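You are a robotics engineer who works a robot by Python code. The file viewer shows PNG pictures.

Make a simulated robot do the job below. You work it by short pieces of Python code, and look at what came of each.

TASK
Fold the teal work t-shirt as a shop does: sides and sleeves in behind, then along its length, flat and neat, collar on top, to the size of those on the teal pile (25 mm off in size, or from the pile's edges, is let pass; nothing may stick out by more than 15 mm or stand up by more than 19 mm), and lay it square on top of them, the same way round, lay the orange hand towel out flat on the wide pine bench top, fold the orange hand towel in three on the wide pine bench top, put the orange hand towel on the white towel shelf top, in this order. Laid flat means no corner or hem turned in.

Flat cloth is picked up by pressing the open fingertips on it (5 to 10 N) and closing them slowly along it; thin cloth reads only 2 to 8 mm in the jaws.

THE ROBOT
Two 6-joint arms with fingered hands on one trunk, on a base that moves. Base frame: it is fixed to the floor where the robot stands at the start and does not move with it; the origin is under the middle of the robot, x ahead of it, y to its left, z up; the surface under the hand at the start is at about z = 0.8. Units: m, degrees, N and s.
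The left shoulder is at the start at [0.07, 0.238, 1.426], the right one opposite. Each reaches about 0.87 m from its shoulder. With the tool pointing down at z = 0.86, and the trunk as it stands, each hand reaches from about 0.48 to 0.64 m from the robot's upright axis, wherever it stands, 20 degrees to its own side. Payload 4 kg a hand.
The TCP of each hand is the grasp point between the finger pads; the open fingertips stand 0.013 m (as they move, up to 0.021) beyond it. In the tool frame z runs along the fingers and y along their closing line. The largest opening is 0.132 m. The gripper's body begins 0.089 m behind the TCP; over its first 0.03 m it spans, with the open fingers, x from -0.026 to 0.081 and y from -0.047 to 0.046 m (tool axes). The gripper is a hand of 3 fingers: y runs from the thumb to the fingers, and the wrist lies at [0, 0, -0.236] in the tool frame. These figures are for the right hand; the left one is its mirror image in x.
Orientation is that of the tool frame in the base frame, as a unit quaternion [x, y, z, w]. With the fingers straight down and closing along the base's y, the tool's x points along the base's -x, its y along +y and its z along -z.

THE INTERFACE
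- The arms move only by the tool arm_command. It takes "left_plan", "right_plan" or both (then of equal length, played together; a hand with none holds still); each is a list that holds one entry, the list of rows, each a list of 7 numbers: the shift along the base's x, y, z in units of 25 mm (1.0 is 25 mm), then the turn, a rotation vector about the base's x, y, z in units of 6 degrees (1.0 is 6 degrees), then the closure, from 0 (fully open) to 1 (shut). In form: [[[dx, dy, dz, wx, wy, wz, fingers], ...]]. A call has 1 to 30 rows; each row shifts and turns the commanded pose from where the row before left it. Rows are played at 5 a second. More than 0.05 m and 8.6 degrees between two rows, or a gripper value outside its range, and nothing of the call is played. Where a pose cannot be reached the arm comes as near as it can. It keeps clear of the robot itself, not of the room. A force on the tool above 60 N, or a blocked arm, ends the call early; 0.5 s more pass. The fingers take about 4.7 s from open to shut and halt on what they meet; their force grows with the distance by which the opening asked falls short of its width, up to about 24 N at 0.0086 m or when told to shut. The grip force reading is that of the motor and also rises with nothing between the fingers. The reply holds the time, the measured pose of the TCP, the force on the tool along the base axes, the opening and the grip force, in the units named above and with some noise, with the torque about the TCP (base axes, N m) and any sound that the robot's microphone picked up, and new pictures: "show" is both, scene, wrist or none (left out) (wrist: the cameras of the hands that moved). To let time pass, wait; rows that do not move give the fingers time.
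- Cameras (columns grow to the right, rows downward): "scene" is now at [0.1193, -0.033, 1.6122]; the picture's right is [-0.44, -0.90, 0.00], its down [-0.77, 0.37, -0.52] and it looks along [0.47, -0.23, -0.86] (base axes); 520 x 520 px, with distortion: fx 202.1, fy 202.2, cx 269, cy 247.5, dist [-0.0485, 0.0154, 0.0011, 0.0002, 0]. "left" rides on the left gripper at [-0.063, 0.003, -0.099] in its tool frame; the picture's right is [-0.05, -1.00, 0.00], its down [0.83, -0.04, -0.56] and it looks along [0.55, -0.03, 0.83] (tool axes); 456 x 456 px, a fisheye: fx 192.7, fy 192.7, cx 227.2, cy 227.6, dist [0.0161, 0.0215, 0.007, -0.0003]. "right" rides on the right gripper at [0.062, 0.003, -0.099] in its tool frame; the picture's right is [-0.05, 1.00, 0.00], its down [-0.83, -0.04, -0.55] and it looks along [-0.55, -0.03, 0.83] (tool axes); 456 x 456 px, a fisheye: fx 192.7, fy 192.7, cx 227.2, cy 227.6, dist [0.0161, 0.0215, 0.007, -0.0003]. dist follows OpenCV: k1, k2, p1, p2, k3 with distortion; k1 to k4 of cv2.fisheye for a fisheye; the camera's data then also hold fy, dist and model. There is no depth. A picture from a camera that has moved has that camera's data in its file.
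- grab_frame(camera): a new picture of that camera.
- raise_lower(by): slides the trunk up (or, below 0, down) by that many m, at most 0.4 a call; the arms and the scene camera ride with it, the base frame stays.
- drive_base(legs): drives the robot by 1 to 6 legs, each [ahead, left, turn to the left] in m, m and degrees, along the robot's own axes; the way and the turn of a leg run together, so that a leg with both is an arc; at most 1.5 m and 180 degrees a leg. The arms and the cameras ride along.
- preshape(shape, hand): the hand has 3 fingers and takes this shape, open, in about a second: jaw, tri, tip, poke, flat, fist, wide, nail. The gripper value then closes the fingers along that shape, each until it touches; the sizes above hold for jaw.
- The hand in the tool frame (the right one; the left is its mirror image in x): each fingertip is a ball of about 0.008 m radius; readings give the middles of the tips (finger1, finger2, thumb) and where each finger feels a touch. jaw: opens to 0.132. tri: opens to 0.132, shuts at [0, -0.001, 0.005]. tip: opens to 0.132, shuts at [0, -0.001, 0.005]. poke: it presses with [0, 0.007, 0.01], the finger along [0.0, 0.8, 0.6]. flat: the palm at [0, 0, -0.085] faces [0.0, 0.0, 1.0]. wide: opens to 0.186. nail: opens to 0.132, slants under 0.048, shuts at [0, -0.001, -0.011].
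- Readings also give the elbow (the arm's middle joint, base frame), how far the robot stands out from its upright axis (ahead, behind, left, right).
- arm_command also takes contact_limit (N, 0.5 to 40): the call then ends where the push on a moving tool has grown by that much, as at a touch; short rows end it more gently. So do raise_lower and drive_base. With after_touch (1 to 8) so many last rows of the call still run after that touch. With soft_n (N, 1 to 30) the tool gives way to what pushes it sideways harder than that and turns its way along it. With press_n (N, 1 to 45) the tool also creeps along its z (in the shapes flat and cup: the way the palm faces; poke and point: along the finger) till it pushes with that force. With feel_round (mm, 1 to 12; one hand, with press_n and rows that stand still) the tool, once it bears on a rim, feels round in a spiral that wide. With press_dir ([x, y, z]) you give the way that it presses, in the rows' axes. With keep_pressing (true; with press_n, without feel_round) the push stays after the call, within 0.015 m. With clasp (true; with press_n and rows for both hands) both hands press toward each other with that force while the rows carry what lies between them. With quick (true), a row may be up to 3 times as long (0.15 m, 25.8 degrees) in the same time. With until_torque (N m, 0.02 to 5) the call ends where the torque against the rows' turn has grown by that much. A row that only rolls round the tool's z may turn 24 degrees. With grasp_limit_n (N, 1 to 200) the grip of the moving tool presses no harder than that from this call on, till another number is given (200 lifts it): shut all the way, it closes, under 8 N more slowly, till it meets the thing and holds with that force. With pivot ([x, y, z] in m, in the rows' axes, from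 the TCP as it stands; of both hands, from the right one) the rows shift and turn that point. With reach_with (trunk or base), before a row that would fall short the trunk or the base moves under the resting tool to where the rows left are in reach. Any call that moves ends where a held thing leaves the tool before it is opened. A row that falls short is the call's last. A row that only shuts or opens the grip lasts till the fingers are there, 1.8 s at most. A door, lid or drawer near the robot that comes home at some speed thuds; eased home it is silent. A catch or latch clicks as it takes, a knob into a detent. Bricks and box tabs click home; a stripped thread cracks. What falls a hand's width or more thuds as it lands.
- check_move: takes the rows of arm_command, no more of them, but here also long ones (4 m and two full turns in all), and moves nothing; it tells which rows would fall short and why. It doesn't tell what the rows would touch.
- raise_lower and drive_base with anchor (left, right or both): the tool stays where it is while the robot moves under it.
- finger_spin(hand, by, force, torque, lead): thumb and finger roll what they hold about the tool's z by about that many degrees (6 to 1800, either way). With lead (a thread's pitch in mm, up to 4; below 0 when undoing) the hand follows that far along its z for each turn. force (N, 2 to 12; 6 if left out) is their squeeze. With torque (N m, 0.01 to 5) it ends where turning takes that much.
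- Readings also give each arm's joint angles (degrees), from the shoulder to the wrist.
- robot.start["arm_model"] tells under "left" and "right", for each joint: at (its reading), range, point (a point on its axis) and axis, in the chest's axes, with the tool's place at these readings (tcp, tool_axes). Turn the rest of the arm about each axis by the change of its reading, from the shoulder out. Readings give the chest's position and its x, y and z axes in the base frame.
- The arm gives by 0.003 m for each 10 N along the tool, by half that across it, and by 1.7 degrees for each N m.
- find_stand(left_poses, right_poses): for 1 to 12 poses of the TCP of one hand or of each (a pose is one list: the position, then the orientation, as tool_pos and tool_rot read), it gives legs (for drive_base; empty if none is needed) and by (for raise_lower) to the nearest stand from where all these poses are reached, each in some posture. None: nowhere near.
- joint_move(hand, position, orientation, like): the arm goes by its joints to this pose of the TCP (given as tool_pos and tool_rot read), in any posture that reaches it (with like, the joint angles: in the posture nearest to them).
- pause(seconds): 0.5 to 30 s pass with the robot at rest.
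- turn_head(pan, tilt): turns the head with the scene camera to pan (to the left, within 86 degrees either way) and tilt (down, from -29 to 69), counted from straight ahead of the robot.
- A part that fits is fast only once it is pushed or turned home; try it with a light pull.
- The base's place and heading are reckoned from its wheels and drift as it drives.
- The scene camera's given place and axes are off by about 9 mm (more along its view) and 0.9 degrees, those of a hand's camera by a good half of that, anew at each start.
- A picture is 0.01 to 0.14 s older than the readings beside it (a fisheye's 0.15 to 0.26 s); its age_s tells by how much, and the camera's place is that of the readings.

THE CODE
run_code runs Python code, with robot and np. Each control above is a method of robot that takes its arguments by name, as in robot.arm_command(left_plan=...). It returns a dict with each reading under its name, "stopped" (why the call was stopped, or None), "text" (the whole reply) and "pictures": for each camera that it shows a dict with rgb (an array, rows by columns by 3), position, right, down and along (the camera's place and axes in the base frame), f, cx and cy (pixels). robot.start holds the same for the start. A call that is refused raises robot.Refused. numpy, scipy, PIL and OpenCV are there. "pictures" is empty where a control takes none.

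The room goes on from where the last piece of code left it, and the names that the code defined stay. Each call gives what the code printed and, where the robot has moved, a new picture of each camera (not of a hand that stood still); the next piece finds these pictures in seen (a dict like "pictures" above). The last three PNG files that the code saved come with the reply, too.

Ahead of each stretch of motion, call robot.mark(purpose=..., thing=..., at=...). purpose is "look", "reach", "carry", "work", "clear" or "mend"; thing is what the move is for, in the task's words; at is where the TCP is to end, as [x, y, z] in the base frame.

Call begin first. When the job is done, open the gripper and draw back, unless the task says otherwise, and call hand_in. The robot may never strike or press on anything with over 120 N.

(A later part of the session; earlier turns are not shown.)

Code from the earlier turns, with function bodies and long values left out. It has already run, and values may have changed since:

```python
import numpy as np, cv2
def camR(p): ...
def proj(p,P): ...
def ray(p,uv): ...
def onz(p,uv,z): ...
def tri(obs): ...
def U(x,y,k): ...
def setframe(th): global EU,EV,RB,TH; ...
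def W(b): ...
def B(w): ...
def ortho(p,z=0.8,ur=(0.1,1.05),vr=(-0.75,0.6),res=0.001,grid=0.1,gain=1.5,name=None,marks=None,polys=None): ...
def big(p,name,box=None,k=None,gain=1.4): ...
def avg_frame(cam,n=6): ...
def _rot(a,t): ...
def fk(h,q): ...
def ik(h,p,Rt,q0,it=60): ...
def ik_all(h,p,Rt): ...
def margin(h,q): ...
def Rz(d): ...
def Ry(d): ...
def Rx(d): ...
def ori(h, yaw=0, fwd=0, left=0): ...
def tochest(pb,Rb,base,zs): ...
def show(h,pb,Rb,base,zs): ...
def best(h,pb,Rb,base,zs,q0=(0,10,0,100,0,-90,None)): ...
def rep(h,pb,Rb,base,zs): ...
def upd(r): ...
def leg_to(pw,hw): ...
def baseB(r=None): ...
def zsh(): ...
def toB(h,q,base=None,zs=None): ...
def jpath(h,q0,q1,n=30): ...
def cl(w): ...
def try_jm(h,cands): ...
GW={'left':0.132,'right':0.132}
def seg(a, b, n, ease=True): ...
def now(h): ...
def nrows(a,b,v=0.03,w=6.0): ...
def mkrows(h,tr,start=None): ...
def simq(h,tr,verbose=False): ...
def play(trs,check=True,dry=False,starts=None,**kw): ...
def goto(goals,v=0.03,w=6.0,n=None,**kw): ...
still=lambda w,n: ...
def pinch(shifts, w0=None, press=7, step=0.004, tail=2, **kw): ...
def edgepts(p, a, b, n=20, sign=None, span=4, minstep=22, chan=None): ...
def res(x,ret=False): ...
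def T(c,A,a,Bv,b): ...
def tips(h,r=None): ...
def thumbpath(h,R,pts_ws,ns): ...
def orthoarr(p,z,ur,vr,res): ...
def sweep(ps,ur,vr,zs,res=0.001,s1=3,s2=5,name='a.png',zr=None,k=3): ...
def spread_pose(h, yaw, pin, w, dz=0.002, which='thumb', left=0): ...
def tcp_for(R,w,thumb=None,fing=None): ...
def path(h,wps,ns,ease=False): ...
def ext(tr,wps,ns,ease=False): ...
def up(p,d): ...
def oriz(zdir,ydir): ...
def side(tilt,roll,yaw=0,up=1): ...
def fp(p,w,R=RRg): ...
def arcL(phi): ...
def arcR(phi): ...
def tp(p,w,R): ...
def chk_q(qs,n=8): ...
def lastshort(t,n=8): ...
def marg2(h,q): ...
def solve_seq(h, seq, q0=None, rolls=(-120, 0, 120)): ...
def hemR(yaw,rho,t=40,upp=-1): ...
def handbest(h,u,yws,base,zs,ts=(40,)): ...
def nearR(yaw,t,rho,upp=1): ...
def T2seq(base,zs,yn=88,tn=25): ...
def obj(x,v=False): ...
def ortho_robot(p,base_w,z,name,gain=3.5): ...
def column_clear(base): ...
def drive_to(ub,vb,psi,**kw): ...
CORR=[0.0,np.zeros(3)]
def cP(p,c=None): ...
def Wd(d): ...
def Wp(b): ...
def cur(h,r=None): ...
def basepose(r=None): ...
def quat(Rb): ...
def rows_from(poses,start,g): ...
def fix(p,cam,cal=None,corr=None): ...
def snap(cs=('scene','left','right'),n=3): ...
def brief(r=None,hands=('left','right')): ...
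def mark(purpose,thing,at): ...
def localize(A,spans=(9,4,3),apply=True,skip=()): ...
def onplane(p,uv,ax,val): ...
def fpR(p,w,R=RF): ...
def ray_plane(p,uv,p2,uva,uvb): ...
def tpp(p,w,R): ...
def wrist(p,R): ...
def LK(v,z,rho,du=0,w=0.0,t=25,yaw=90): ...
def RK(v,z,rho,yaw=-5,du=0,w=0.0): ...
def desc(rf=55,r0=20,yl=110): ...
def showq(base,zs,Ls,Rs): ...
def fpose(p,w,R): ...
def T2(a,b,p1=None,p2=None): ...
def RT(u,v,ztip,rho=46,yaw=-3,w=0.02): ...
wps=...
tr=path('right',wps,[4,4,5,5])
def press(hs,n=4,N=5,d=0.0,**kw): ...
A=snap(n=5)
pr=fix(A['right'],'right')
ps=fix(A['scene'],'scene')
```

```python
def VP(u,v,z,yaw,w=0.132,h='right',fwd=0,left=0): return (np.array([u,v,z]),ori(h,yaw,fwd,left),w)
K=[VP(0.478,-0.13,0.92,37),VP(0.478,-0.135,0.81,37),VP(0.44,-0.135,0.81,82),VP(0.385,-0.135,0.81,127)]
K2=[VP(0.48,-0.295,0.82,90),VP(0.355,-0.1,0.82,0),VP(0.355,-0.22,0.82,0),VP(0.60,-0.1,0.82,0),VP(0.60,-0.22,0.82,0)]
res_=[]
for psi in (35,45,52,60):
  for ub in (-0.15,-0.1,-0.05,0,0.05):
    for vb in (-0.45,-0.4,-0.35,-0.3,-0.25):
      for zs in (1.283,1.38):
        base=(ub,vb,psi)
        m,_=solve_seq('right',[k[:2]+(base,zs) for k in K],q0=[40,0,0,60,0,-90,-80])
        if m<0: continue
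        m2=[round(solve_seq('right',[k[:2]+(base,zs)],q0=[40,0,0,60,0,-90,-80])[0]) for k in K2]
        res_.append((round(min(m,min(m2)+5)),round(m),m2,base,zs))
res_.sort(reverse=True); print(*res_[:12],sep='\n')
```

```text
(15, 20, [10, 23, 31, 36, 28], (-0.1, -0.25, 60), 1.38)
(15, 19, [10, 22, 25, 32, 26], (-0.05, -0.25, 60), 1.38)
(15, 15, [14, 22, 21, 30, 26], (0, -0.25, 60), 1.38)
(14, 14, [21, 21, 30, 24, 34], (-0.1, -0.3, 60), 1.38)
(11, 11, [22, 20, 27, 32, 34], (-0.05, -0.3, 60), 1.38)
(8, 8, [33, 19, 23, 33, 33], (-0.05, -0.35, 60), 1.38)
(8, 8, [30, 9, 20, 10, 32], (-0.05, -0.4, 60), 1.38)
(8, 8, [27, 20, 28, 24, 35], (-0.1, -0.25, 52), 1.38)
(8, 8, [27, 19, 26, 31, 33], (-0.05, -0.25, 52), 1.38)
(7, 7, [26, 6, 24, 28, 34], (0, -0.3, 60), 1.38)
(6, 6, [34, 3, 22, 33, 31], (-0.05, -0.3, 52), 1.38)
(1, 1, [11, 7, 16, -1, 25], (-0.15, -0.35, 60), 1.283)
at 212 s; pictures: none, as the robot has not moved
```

```python
mark('reach','teal work t-shirt',[0.48,-0.14,0.93])
r=upd(robot.raise_lower(by=0.10)); print(r['stopped'],zsh())
r=drive_to(-0.05,-0.275,59); brief()
A=snap(); k=localize(A,apply=False,skip=(('scene','left'),('right','left'))); print(CORR)
ortho(fix(A['scene'],'scene'),0.805,(0.22,0.97),(-0.65,0.5),0.001,0.05,1.5,'a.png'); A_s3=A
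```

```text
None 1.3829
leg [ 0.093  0.285 -1.078]
None [-0.054 -0.268 58.778]
t 215.5 stopped None base [-0.054 -0.268 58.778] chest z 1.3829
  left B [0.1193 0.222  0.9828] F [-2.3  0.3 -0.6] w 0.0304 gf 0.2 q [2.7, 11.5, 0.0, 97.3, 69.0, -74.7, 90.0]
  right B [0.3929 0.1909 0.9664] F [ 0.7 -0.  -0.4] w 0.0298 gf 0.1 q [40.2, -9.5, 0.0, 62.7, -4.8, -99.5, -25.4]
corr 1.89 [-0.0259 -0.0007  0.    ] [('scene', 'front', 33, 2.0), ('scene', 'back', 14, 5.0), ('left', 'front', 47, -1.1), ('left', 'back', 27, -5.7), ('left', 'right', 16, -0.2), ('right', 'front', 24, -0.3), ('right', 'back', 11, -2.9)]
[np.float64(1.5782678867916906), array([-0.0255,  0.0079,  0.    ])]
at 216 s; pictures: scene, right, left, a.png
```

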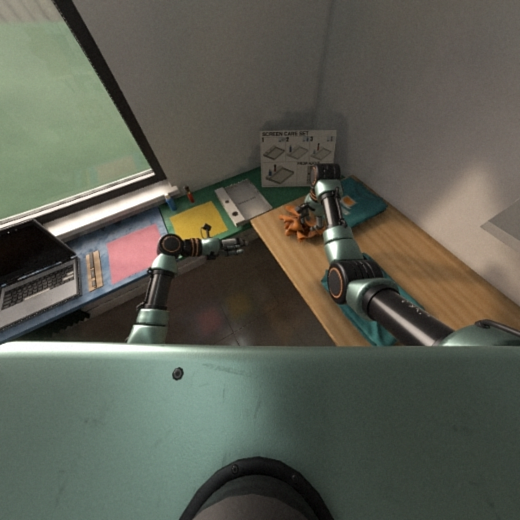

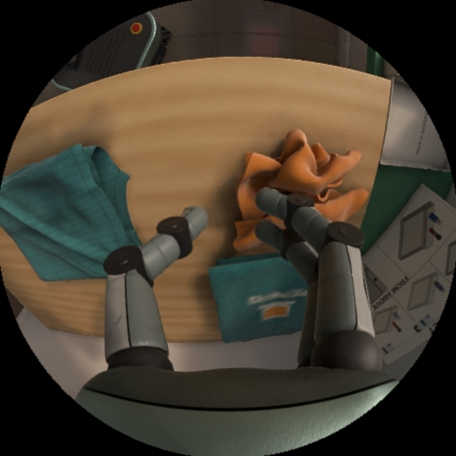

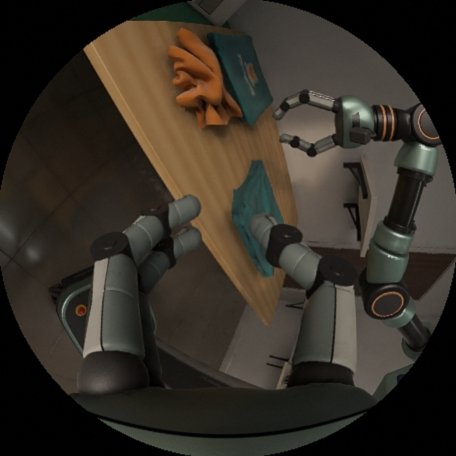

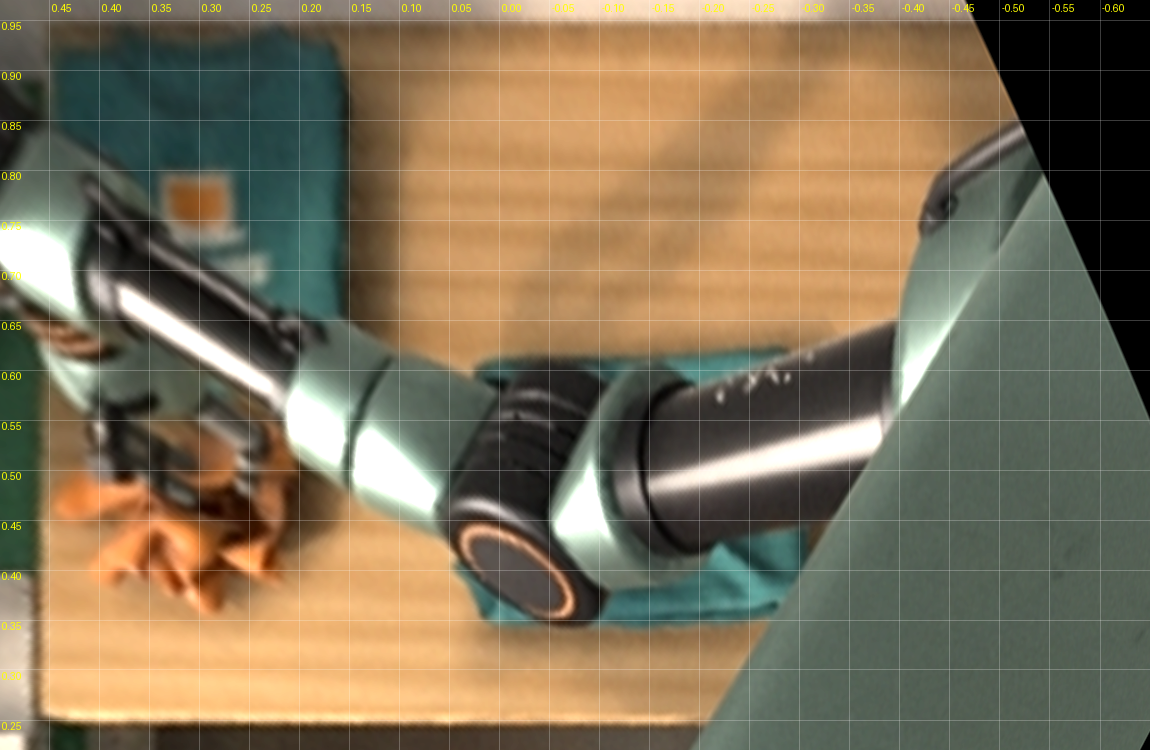

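```python
CORR[:]=k
for p in A_s3.values(): p['corr']=list(CORR)
G=[VP(0.44,-0.03,0.955,8,0.09),VP(0.455,-0.10,0.95,12,0.12),VP(0.47,-0.17,0.94,16,0.132)]
P=[]
for g,n in zip(G,(11,5,5)):
    r=goto({'right':g},n=n)
    if r is None or r['stopped']: break
    a=snap(('right',),5); P.append(fix(a['right'],'right'))
brief()
H,cf=sweep(P,(0.32,0.64),(-0.34,0.07),np.arange(0.798,0.86,0.002),name='a.png')
big(P[1],'b.png',k=2,gain=1.6)
A=snap(); big(A['left'],'c.png',box=(190,130,320,310),k=6,gain=2);
```

```text
right rows 11 ik err 0.0012 margin 0 end q [  12.   12.    0.  103.   13. -115.  -36.]
right rows 5 ik err 0.0 margin 0 end q [   2.   27.    0.  111.   29. -111.  -33.]
right rows 5 ik err 0.0 margin 5 end q [-12.  47.   0. 116.  46. -96. -28.]
t 221.3 stopped None base [-0.05  -0.276 59.086] chest z 1.3829
  left B [0.1238 0.2127 0.9833] F [-2.   0.3 -0.5] w 0.0304 gf 0.0 q [3.0, 11.6, 0.0, 96.7, 69.3, -74.7, 89.8]
  right B [ 0.4703 -0.1695  0.9398] F [ 0.7 -0.3 -0.4] w 0.1315 gf 0.1 q [-11.6, 46.3, 0.0, 116.4, 45.4, -96.7, -28.2]
at 221 s; pictures: scene, right, a.png, b.png, c.png
```

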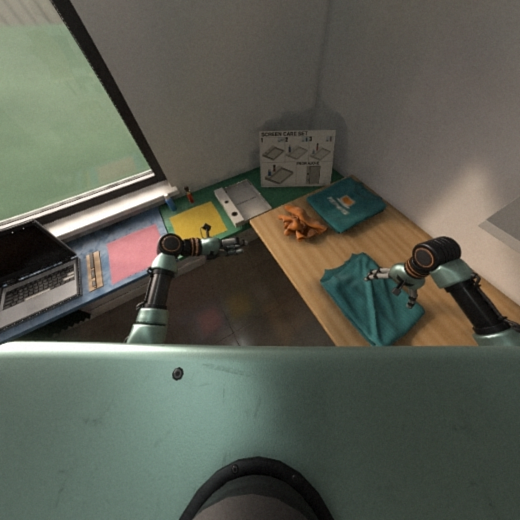

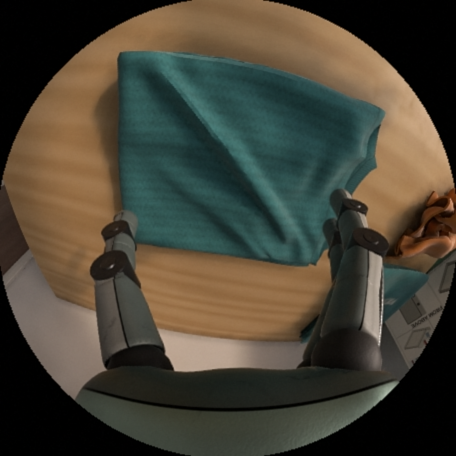

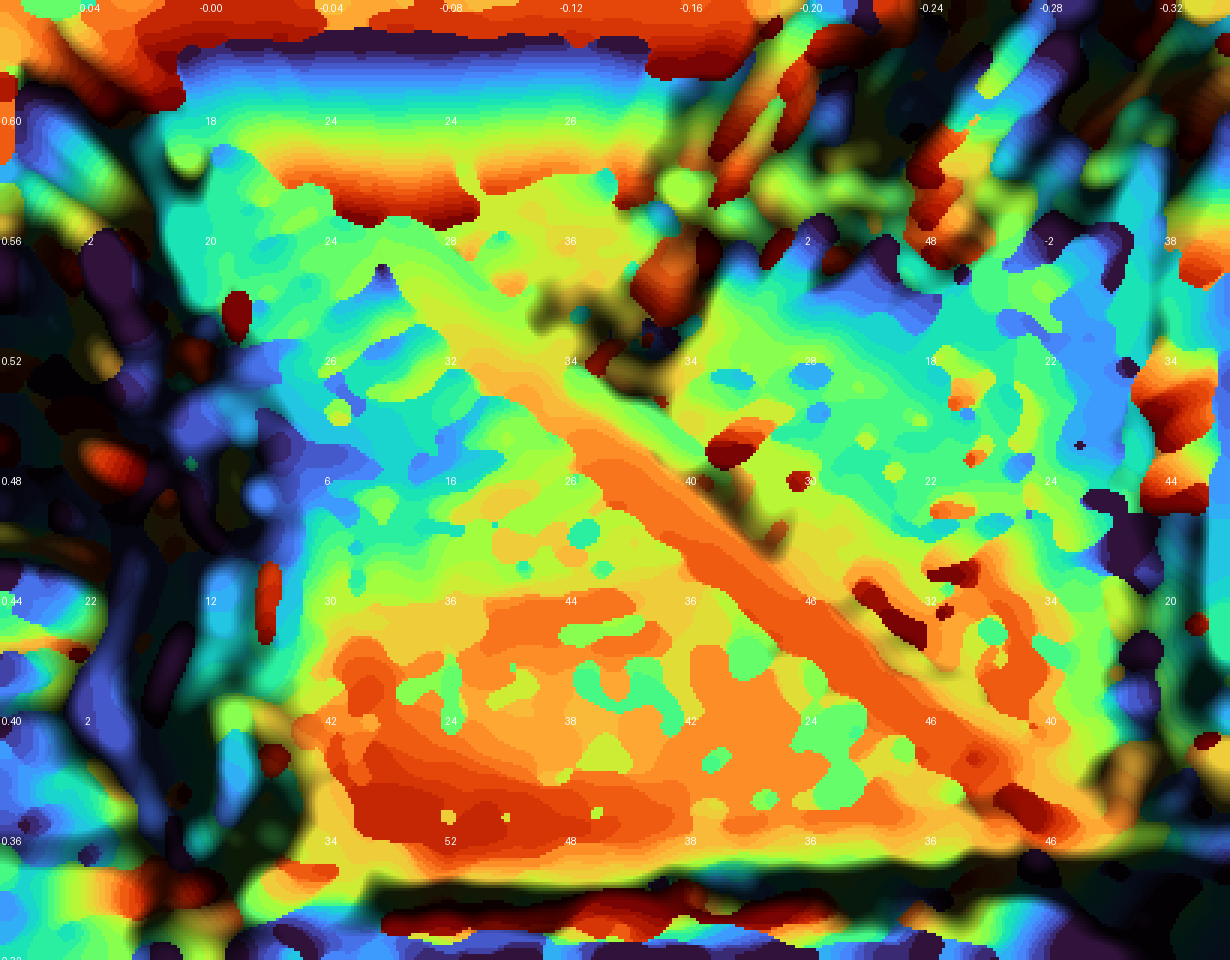

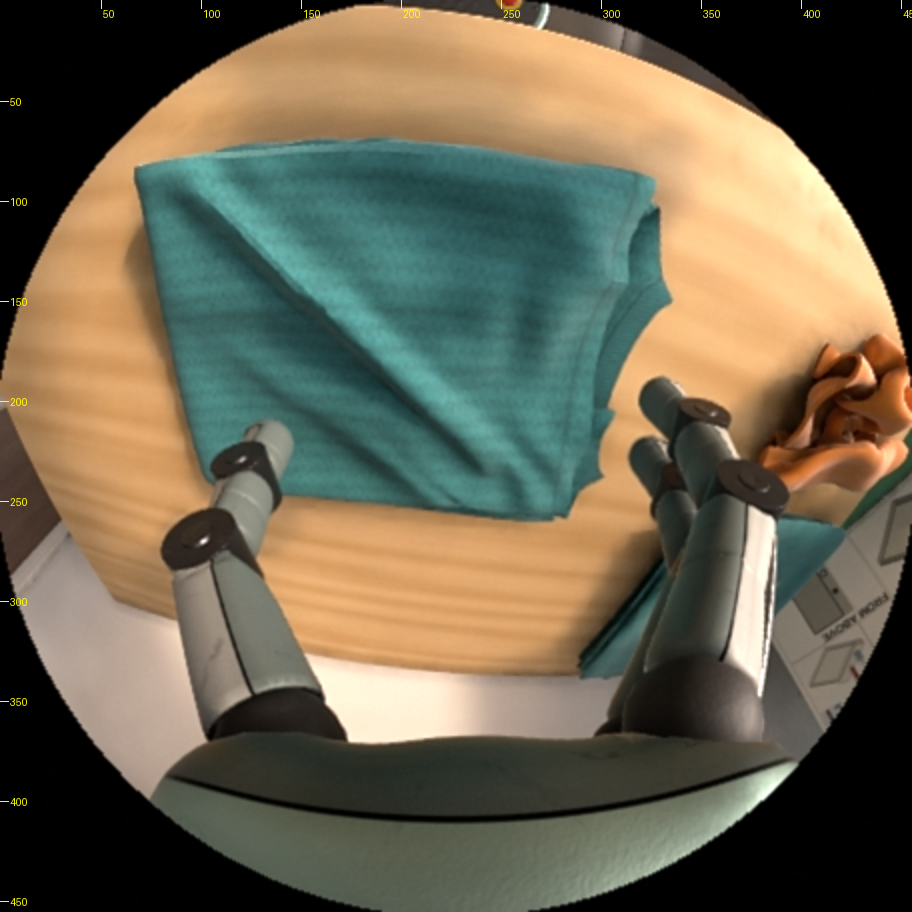

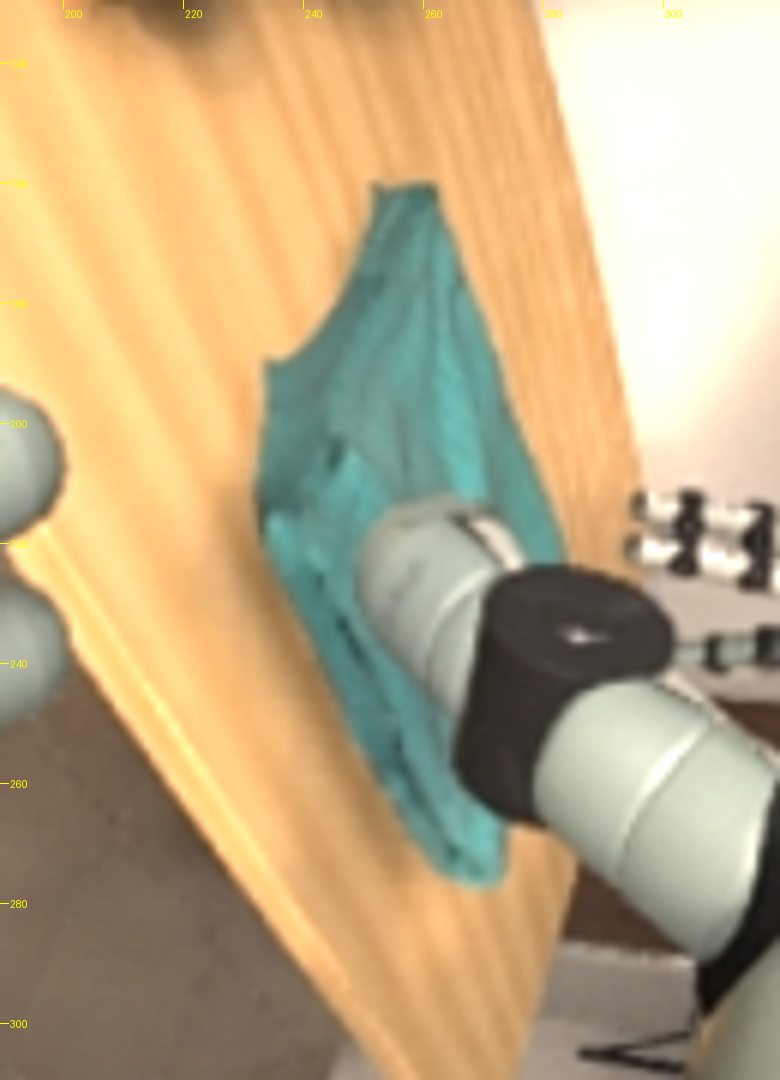

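```python
ortho(P[1],0.82,(0.28,0.70),(-0.40,0.1),0.0005,0.05,1.6,'a.png')
ortho(P[2],0.82,(0.28,0.70),(-0.40,0.1),0.0005,0.05,1.6,'b.png')
ortho(fix(A['scene'],'scene'),0.81,(0.28,0.70),(-0.40,0.1),0.0005,0.05,1.6,'c.png'); A_pre=A; P_pre=P
```

```text
at 221 s; pictures: a.png, b.png, c.png
```

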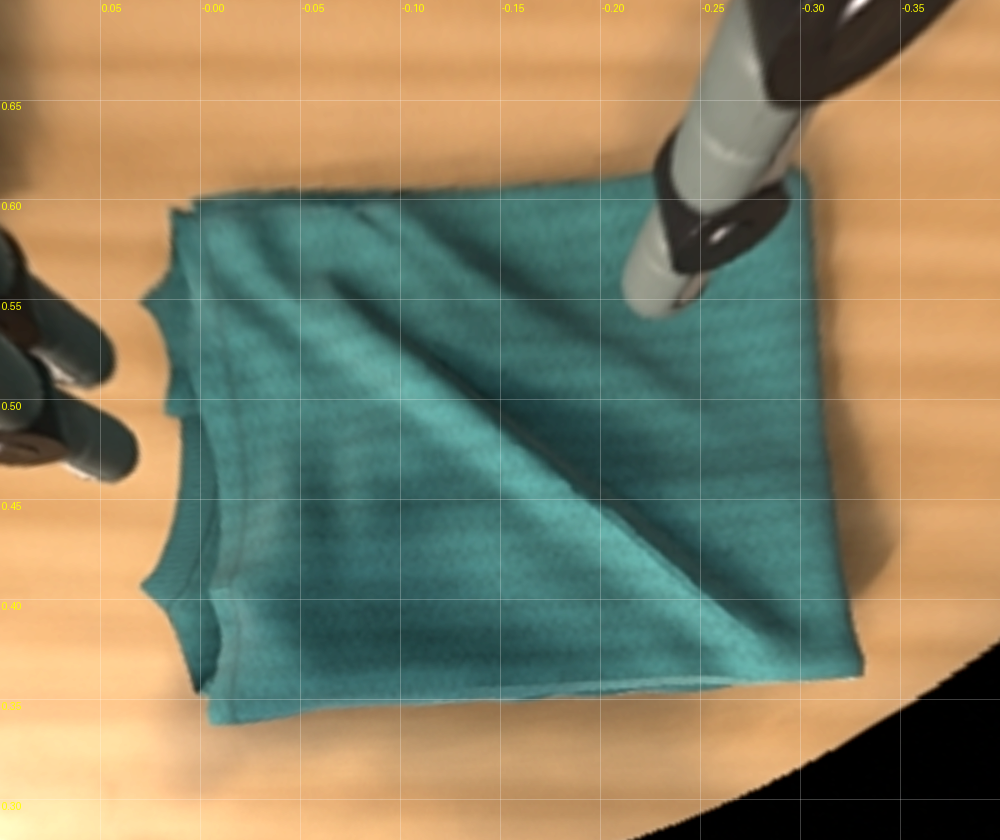

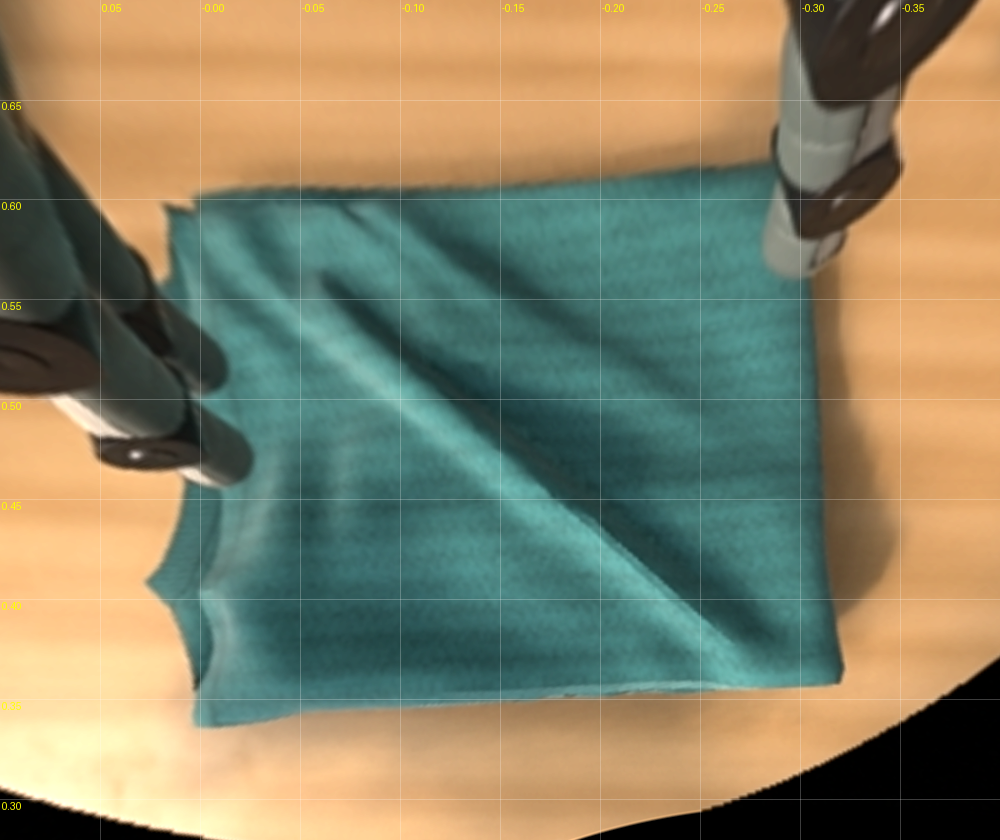

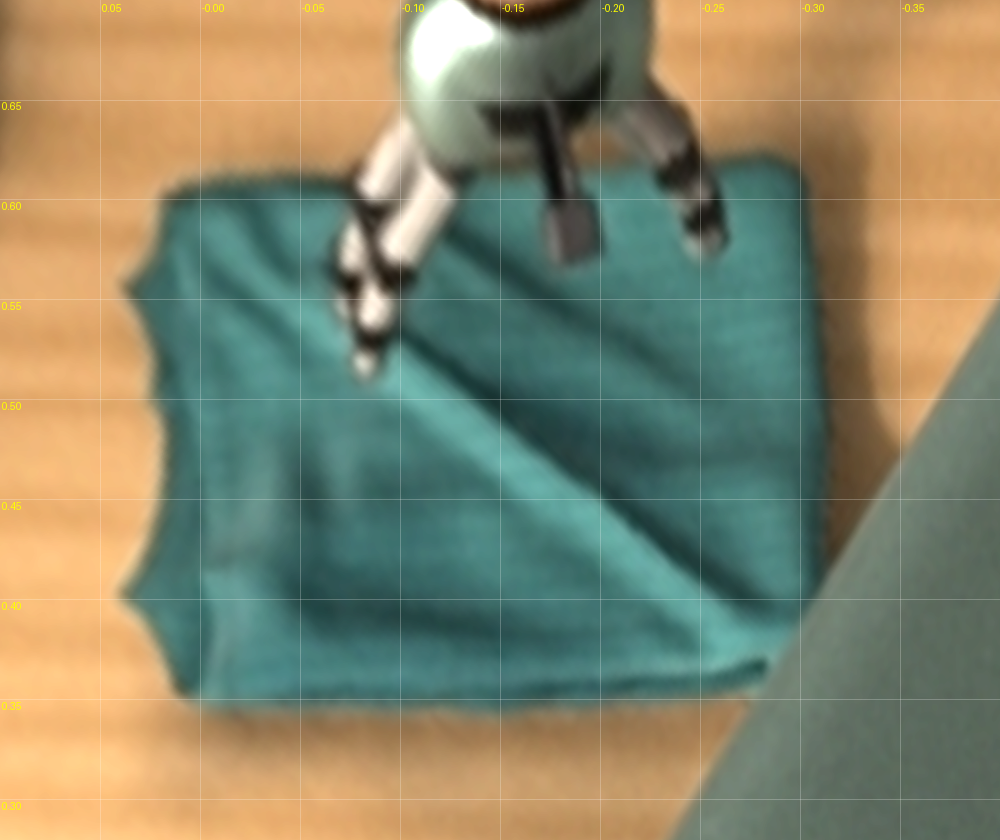

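```python
def edge_u(v): return np.interp(v,[-0.31,-0.15,-0.03],[0.360,0.351,0.346])
def patpose(v,z,w=0.06,inb=0.010): return VP(edge_u(v)+inb+0.006,v,z,-6,w)
mark('work','teal work t-shirt',patpose(-0.085,0.825)[0])
tr=path('right',[patpose(-0.085,0.88),patpose(-0.085,0.830)],[13,4],ease=True)
r=play({'right':tr}); r=press(['right'],4,8); brief(hands=('right',)); print(tips('right'))
A=snap(('left','right')); big(A['left'],'a.png',box=(190,130,320,310),k=5,gain=2); big(A['right'],'b.png',k=2,gain=1.6)
r=goto({'right':patpose(-0.12,0.885)},n=4,check=False)
A=snap(); big(A['left'],'c.png',box=(190,130,320,310),k=5,gain=2);
```

```text
right rows 17 ik err 0.0002 margin 9 end q [ -7.   4.   0. 103.   4. -96. -24.]
t 226.4 stopped None base [-0.05  -0.276 59.086] chest z 1.3829
  right B [ 0.3637 -0.0852  0.8262] F [0.5 0.1 3.9] w 0.0598 gf 0.1 q [-6.9, 3.1, 0.0, 102.6, 3.0, -95.5, -24.1]
[[ 0.3554 -0.046   0.8207]
 [ 0.3799 -0.0485  0.8215]
 [ 0.3591 -0.1247  0.8221]]
at 228 s; pictures: scene, right, a.png, b.png, c.png
```

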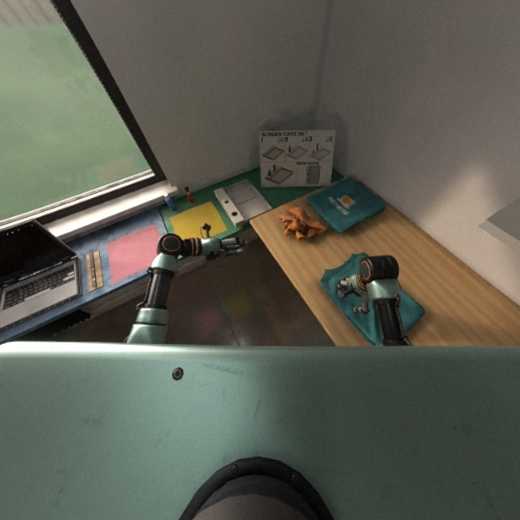

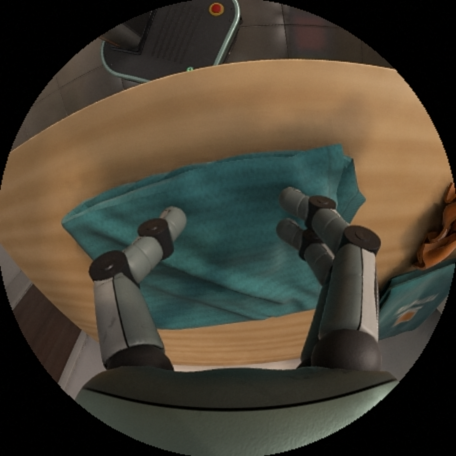

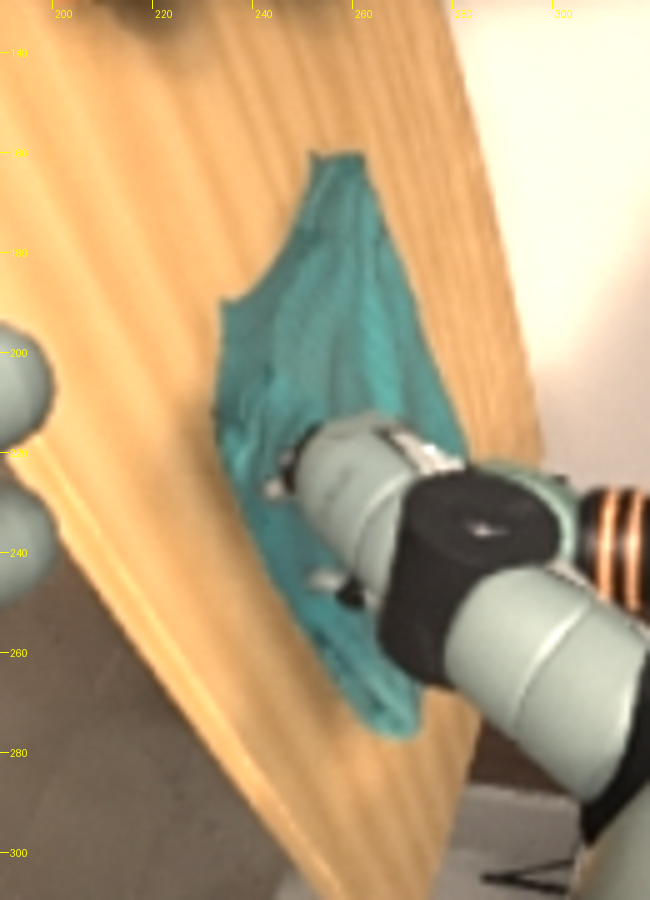

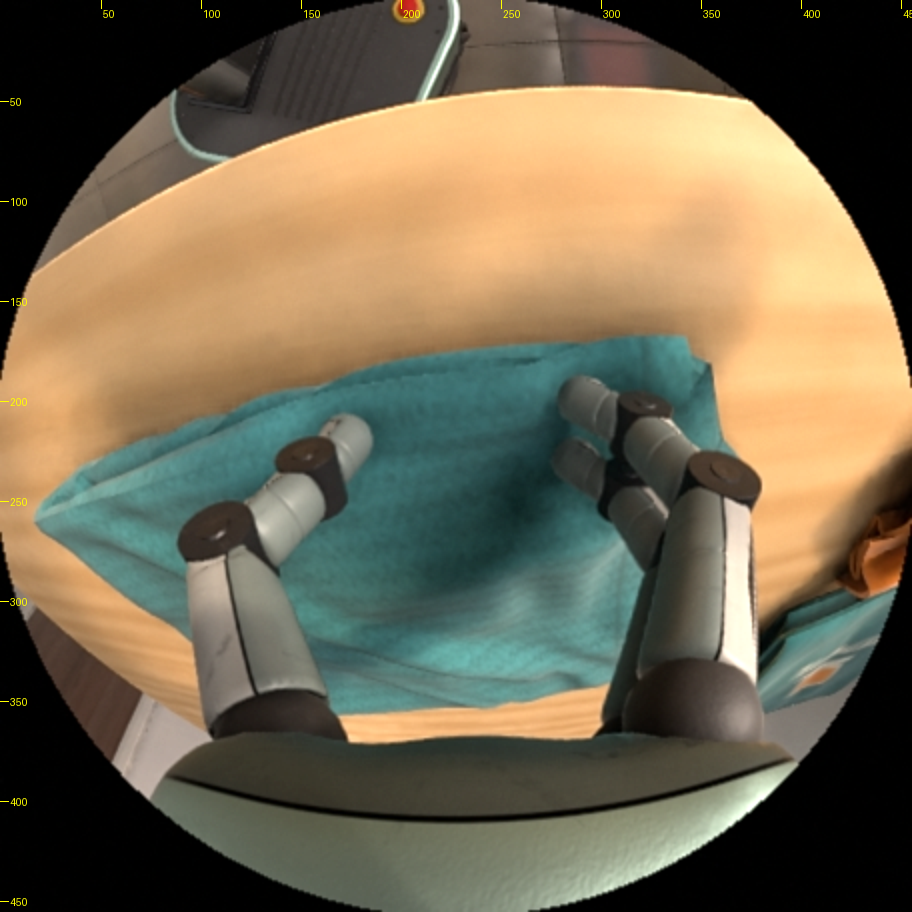

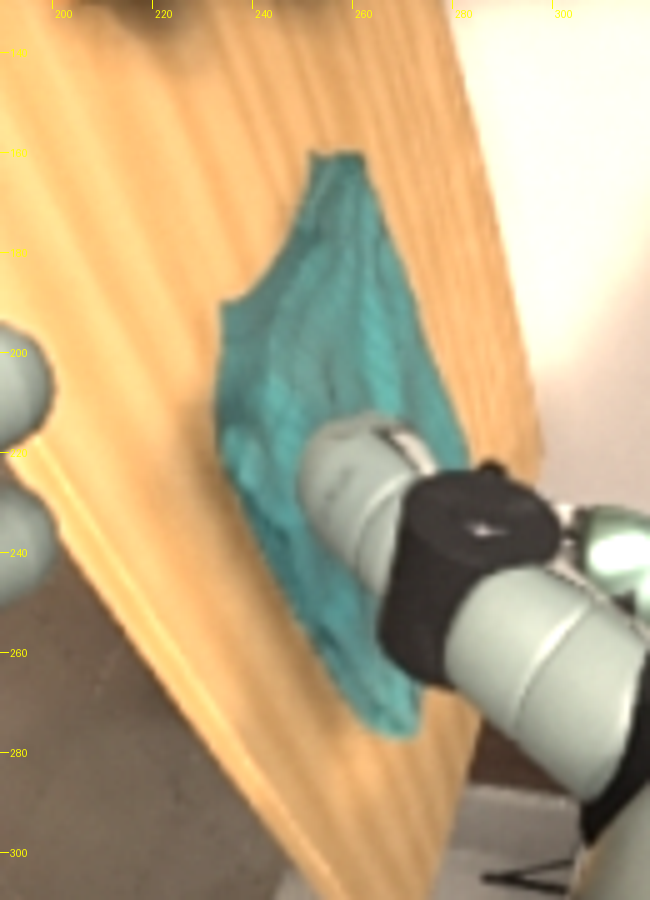

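```python
P=[fix(A['right'],'right')]
r=goto({'right':patpose(-0.215,0.885,0.08)},n=5,check=False)
a=snap(('right',),5); P.append(fix(a['right'],'right'))
H,cf=sweep(P,(0.32,0.64),(-0.34,0.07),np.arange(0.798,0.86,0.002),name='a.png'); big(P[1],'b.png',k=2,gain=1.6);
```

```text
at 229 s; pictures: scene, right, a.png, b.png
```

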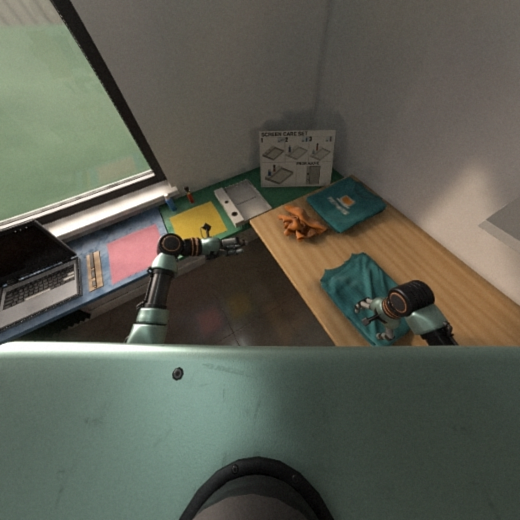

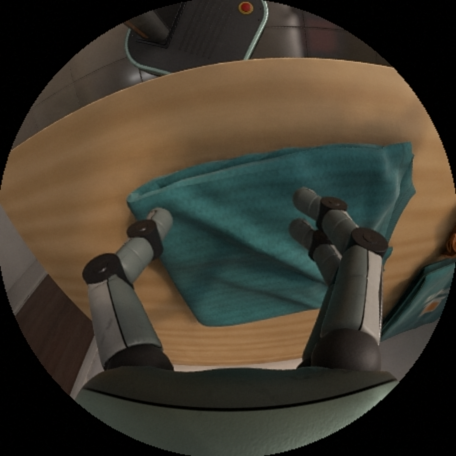

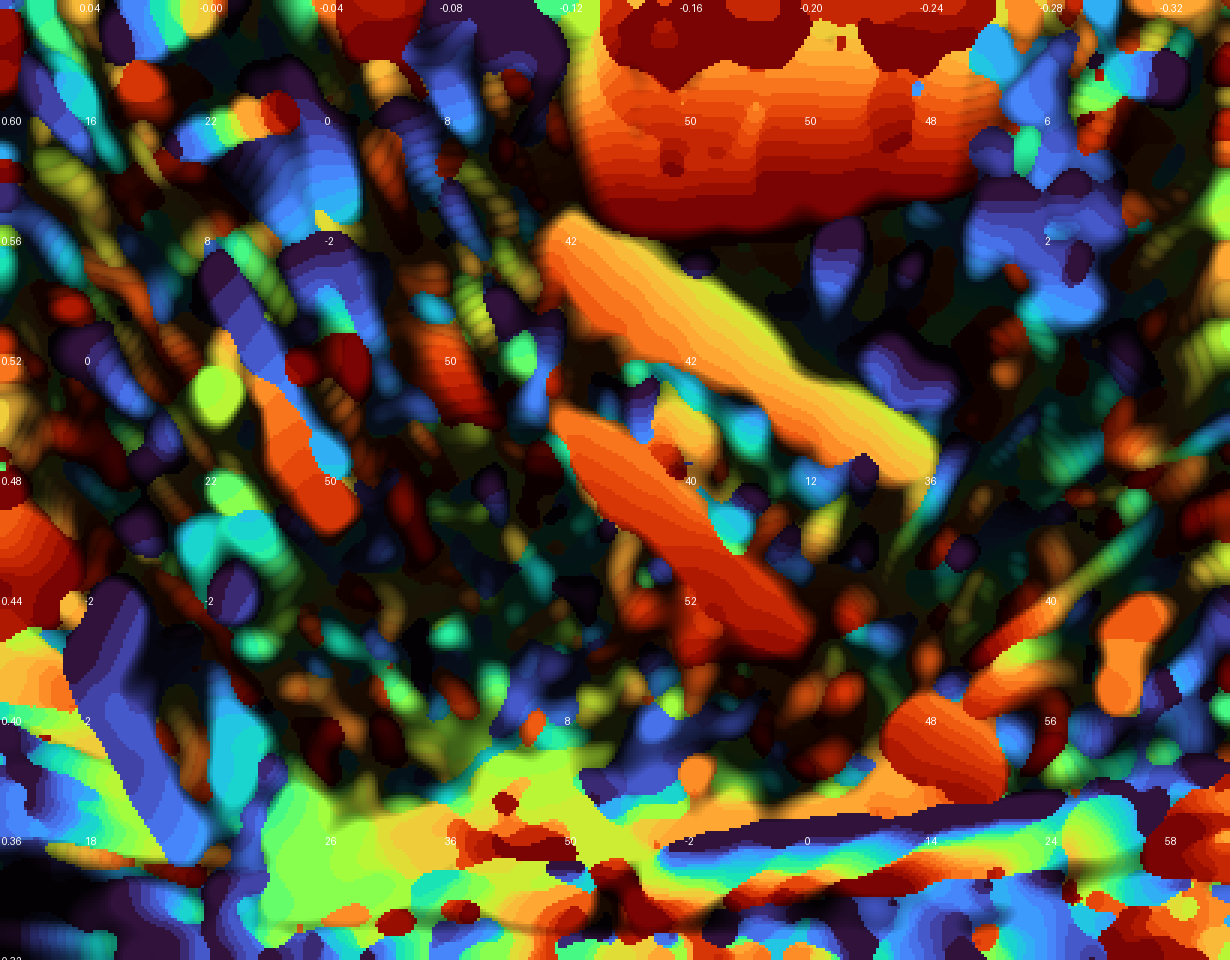

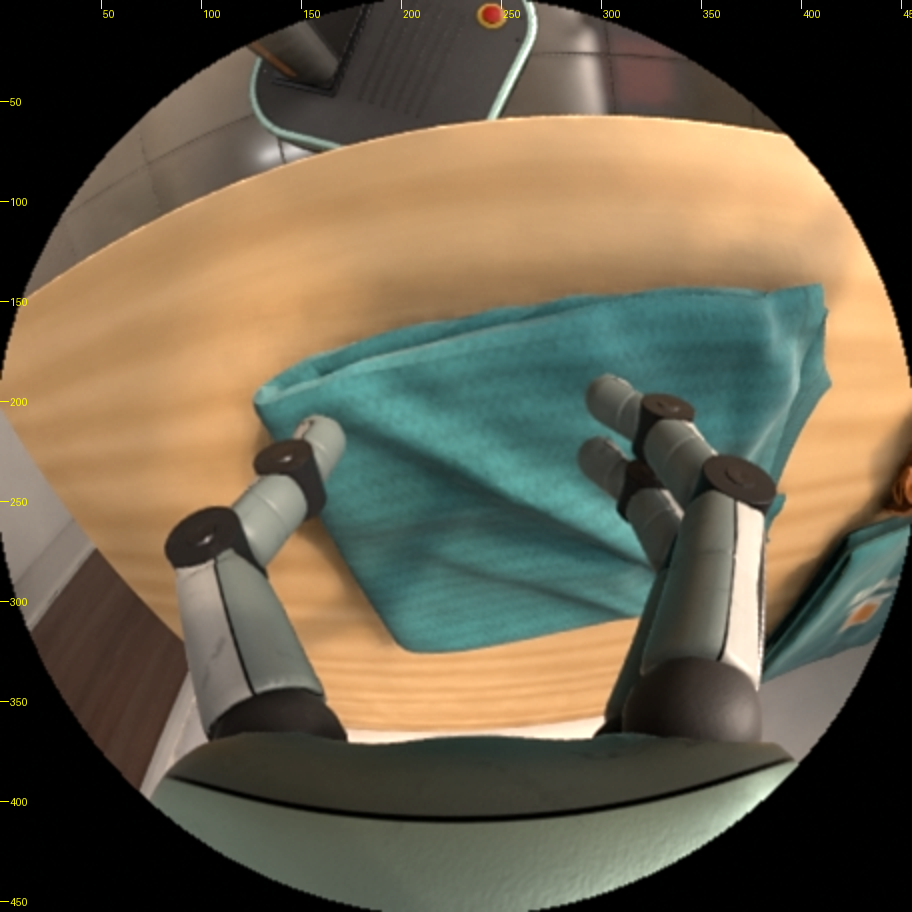

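```python
def pats(h,poses,zup=0.868,hold=2,start=None):
    a=start or now(h); tr=[]
    for g in poses:
        hv=(np.array([g[0][0],g[0][1],max(zup,g[0][2]+0.03)]),g[1],g[2])
        if a[0][2]<hv[0][2]-0.015:
            m=(np.array([a[0][0],a[0][1],hv[0][2]-0.008]),a[1],a[2]); tr+=seg(a,m,2,False); a=m
        tr+=seg(a,hv,max(2,nrows(a,hv,0.035,7.5)),False)
        tr+=seg(hv,up(g,0.008),2,False)+seg(up(g,0.008),g,2,False)+[g]*hold; a=g
    return tr
def ep(v,z,w,ut):  # ut: u of the thumb and the outer finger
    return VP(ut+0.006,v,z,-5,w)
poses=[ep(-0.215,0.8215,0.08,0.362),ep(-0.245,0.8205,0.08,0.364),ep(-0.135,0.8225,0.08,0.354),ep(-0.06,0.822,0.08,0.347)]
tr=pats('right',poses)
Fs=[]
i0=0
r=play({'right':tr},dry=True)
if r:
    mark('work','teal work t-shirt',poses[-1][0])
    r=play({'right':tr},check=False); brief(hands=('right',))
    A=snap(('right',)); big(A['right'],'b.png',k=2,gain=1.6)
```

```text
right rows 41 ik err 0.0001 margin 12 end q [ -4.  -1.   0.  99.  -1. -95. -26.]
t 238.0 stopped None base [-0.05  -0.276 59.086] chest z 1.3829
  right B [ 0.3534 -0.06    0.8232] F [ 0.6 -0.3  1.1] w 0.081 gf 0.1 q [-4.0, -1.3, 0.0, 99.3, -1.6, -95.1, -26.0]
at 238 s; pictures: scene, right, b.png
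```

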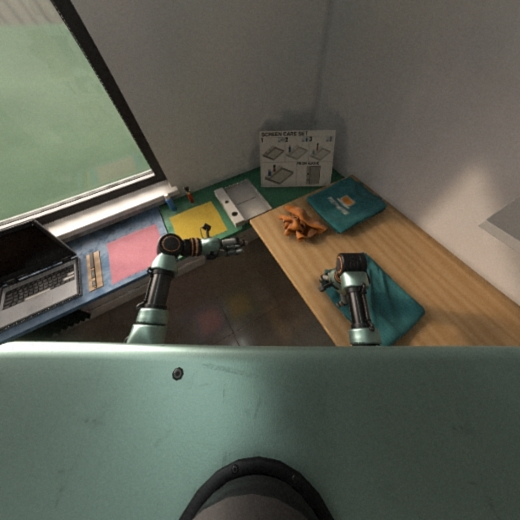

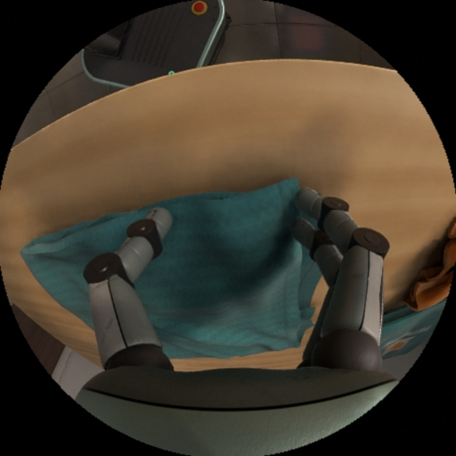

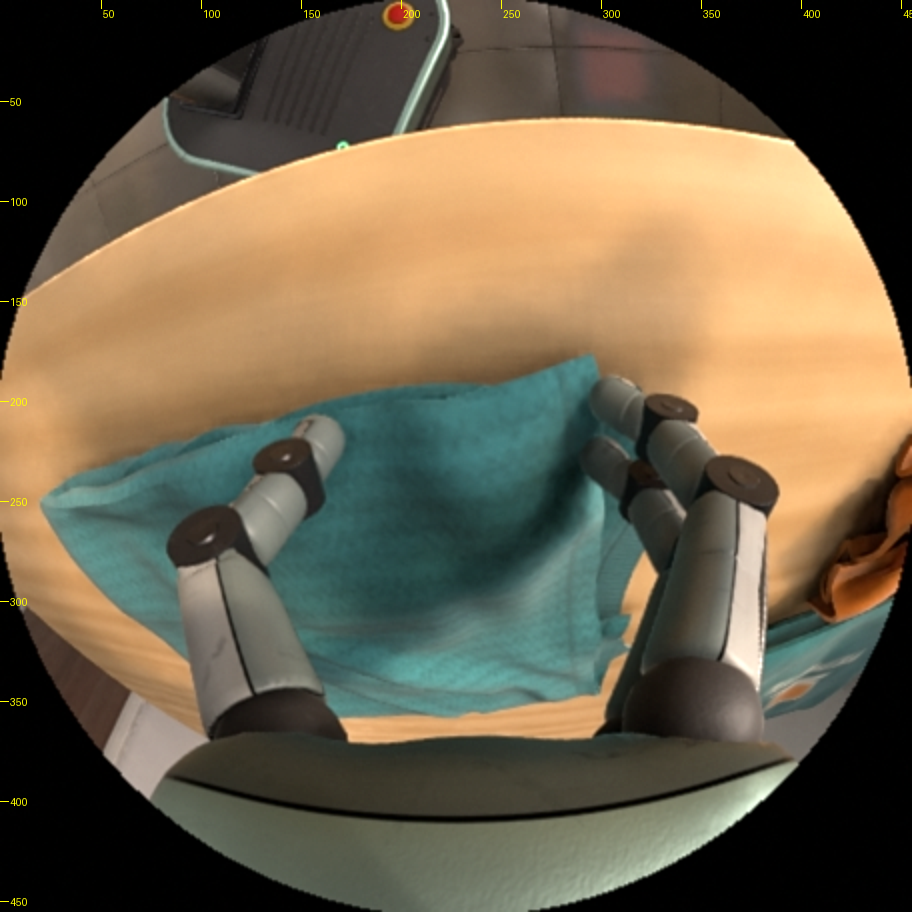

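```python
r=press(['right'],4,9,0.003); brief(hands=('right',)); print(tips('right'))
G=[VP(0.40,-0.09,0.925,5,0.09),VP(0.43,-0.15,0.935,20,0.10),VP(0.46,-0.21,0.93,40,0.10)]
P=[]
for j,(g,n) in enumerate(zip(G,(6,4,4))):
    tr=path('right',[up(now('right'),0.04),g],[2,n-2]) if j==0 else seg(now('right'),g,n)
    r=play({'right':tr})
    if r is None or r['stopped']: break
    a=snap(('right',),5); P.append(fix(a['right'],'right'))
H,cf=sweep(P,(0.31,0.64),(-0.34,0.07),np.arange(0.798,0.86,0.002),name='a.png')
ortho(P[1],0.82,(0.28,0.70),(-0.40,0.1),0.0005,0.05,1.6,'b.png')
A=snap(); big(A['left'],'c.png',box=(190,130,320,310),k=6,gain=2);
```

```text
t 239.0 stopped None base [-0.05  -0.276 59.086] chest z 1.383
  right B [ 0.3536 -0.0591  0.8191] F [ 0.2 -0.4  8.6] w 0.08 gf 0.0 q [-3.9, -1.3, 0.0, 98.3, -1.5, -94.1, -26.0]
[[ 0.3465 -0.01    0.8137]
 [ 0.3704 -0.0127  0.8141]
 [ 0.3488 -0.1089  0.8155]]
right rows 6 ik err 0.0 margin 3 end q [  -2.   14.    0.  114.   15. -112.  -30.]
right rows 4 ik err 0.0 margin 4 end q [ -10.   35.    0.  119.   35. -104.  -34.]
right rows 4 ik err 0.0001 margin 15 end q [-25.  61.   0. 120.  53. -82. -45.]
at 243 s; pictures: scene, right, a.png, b.png, c.png
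```

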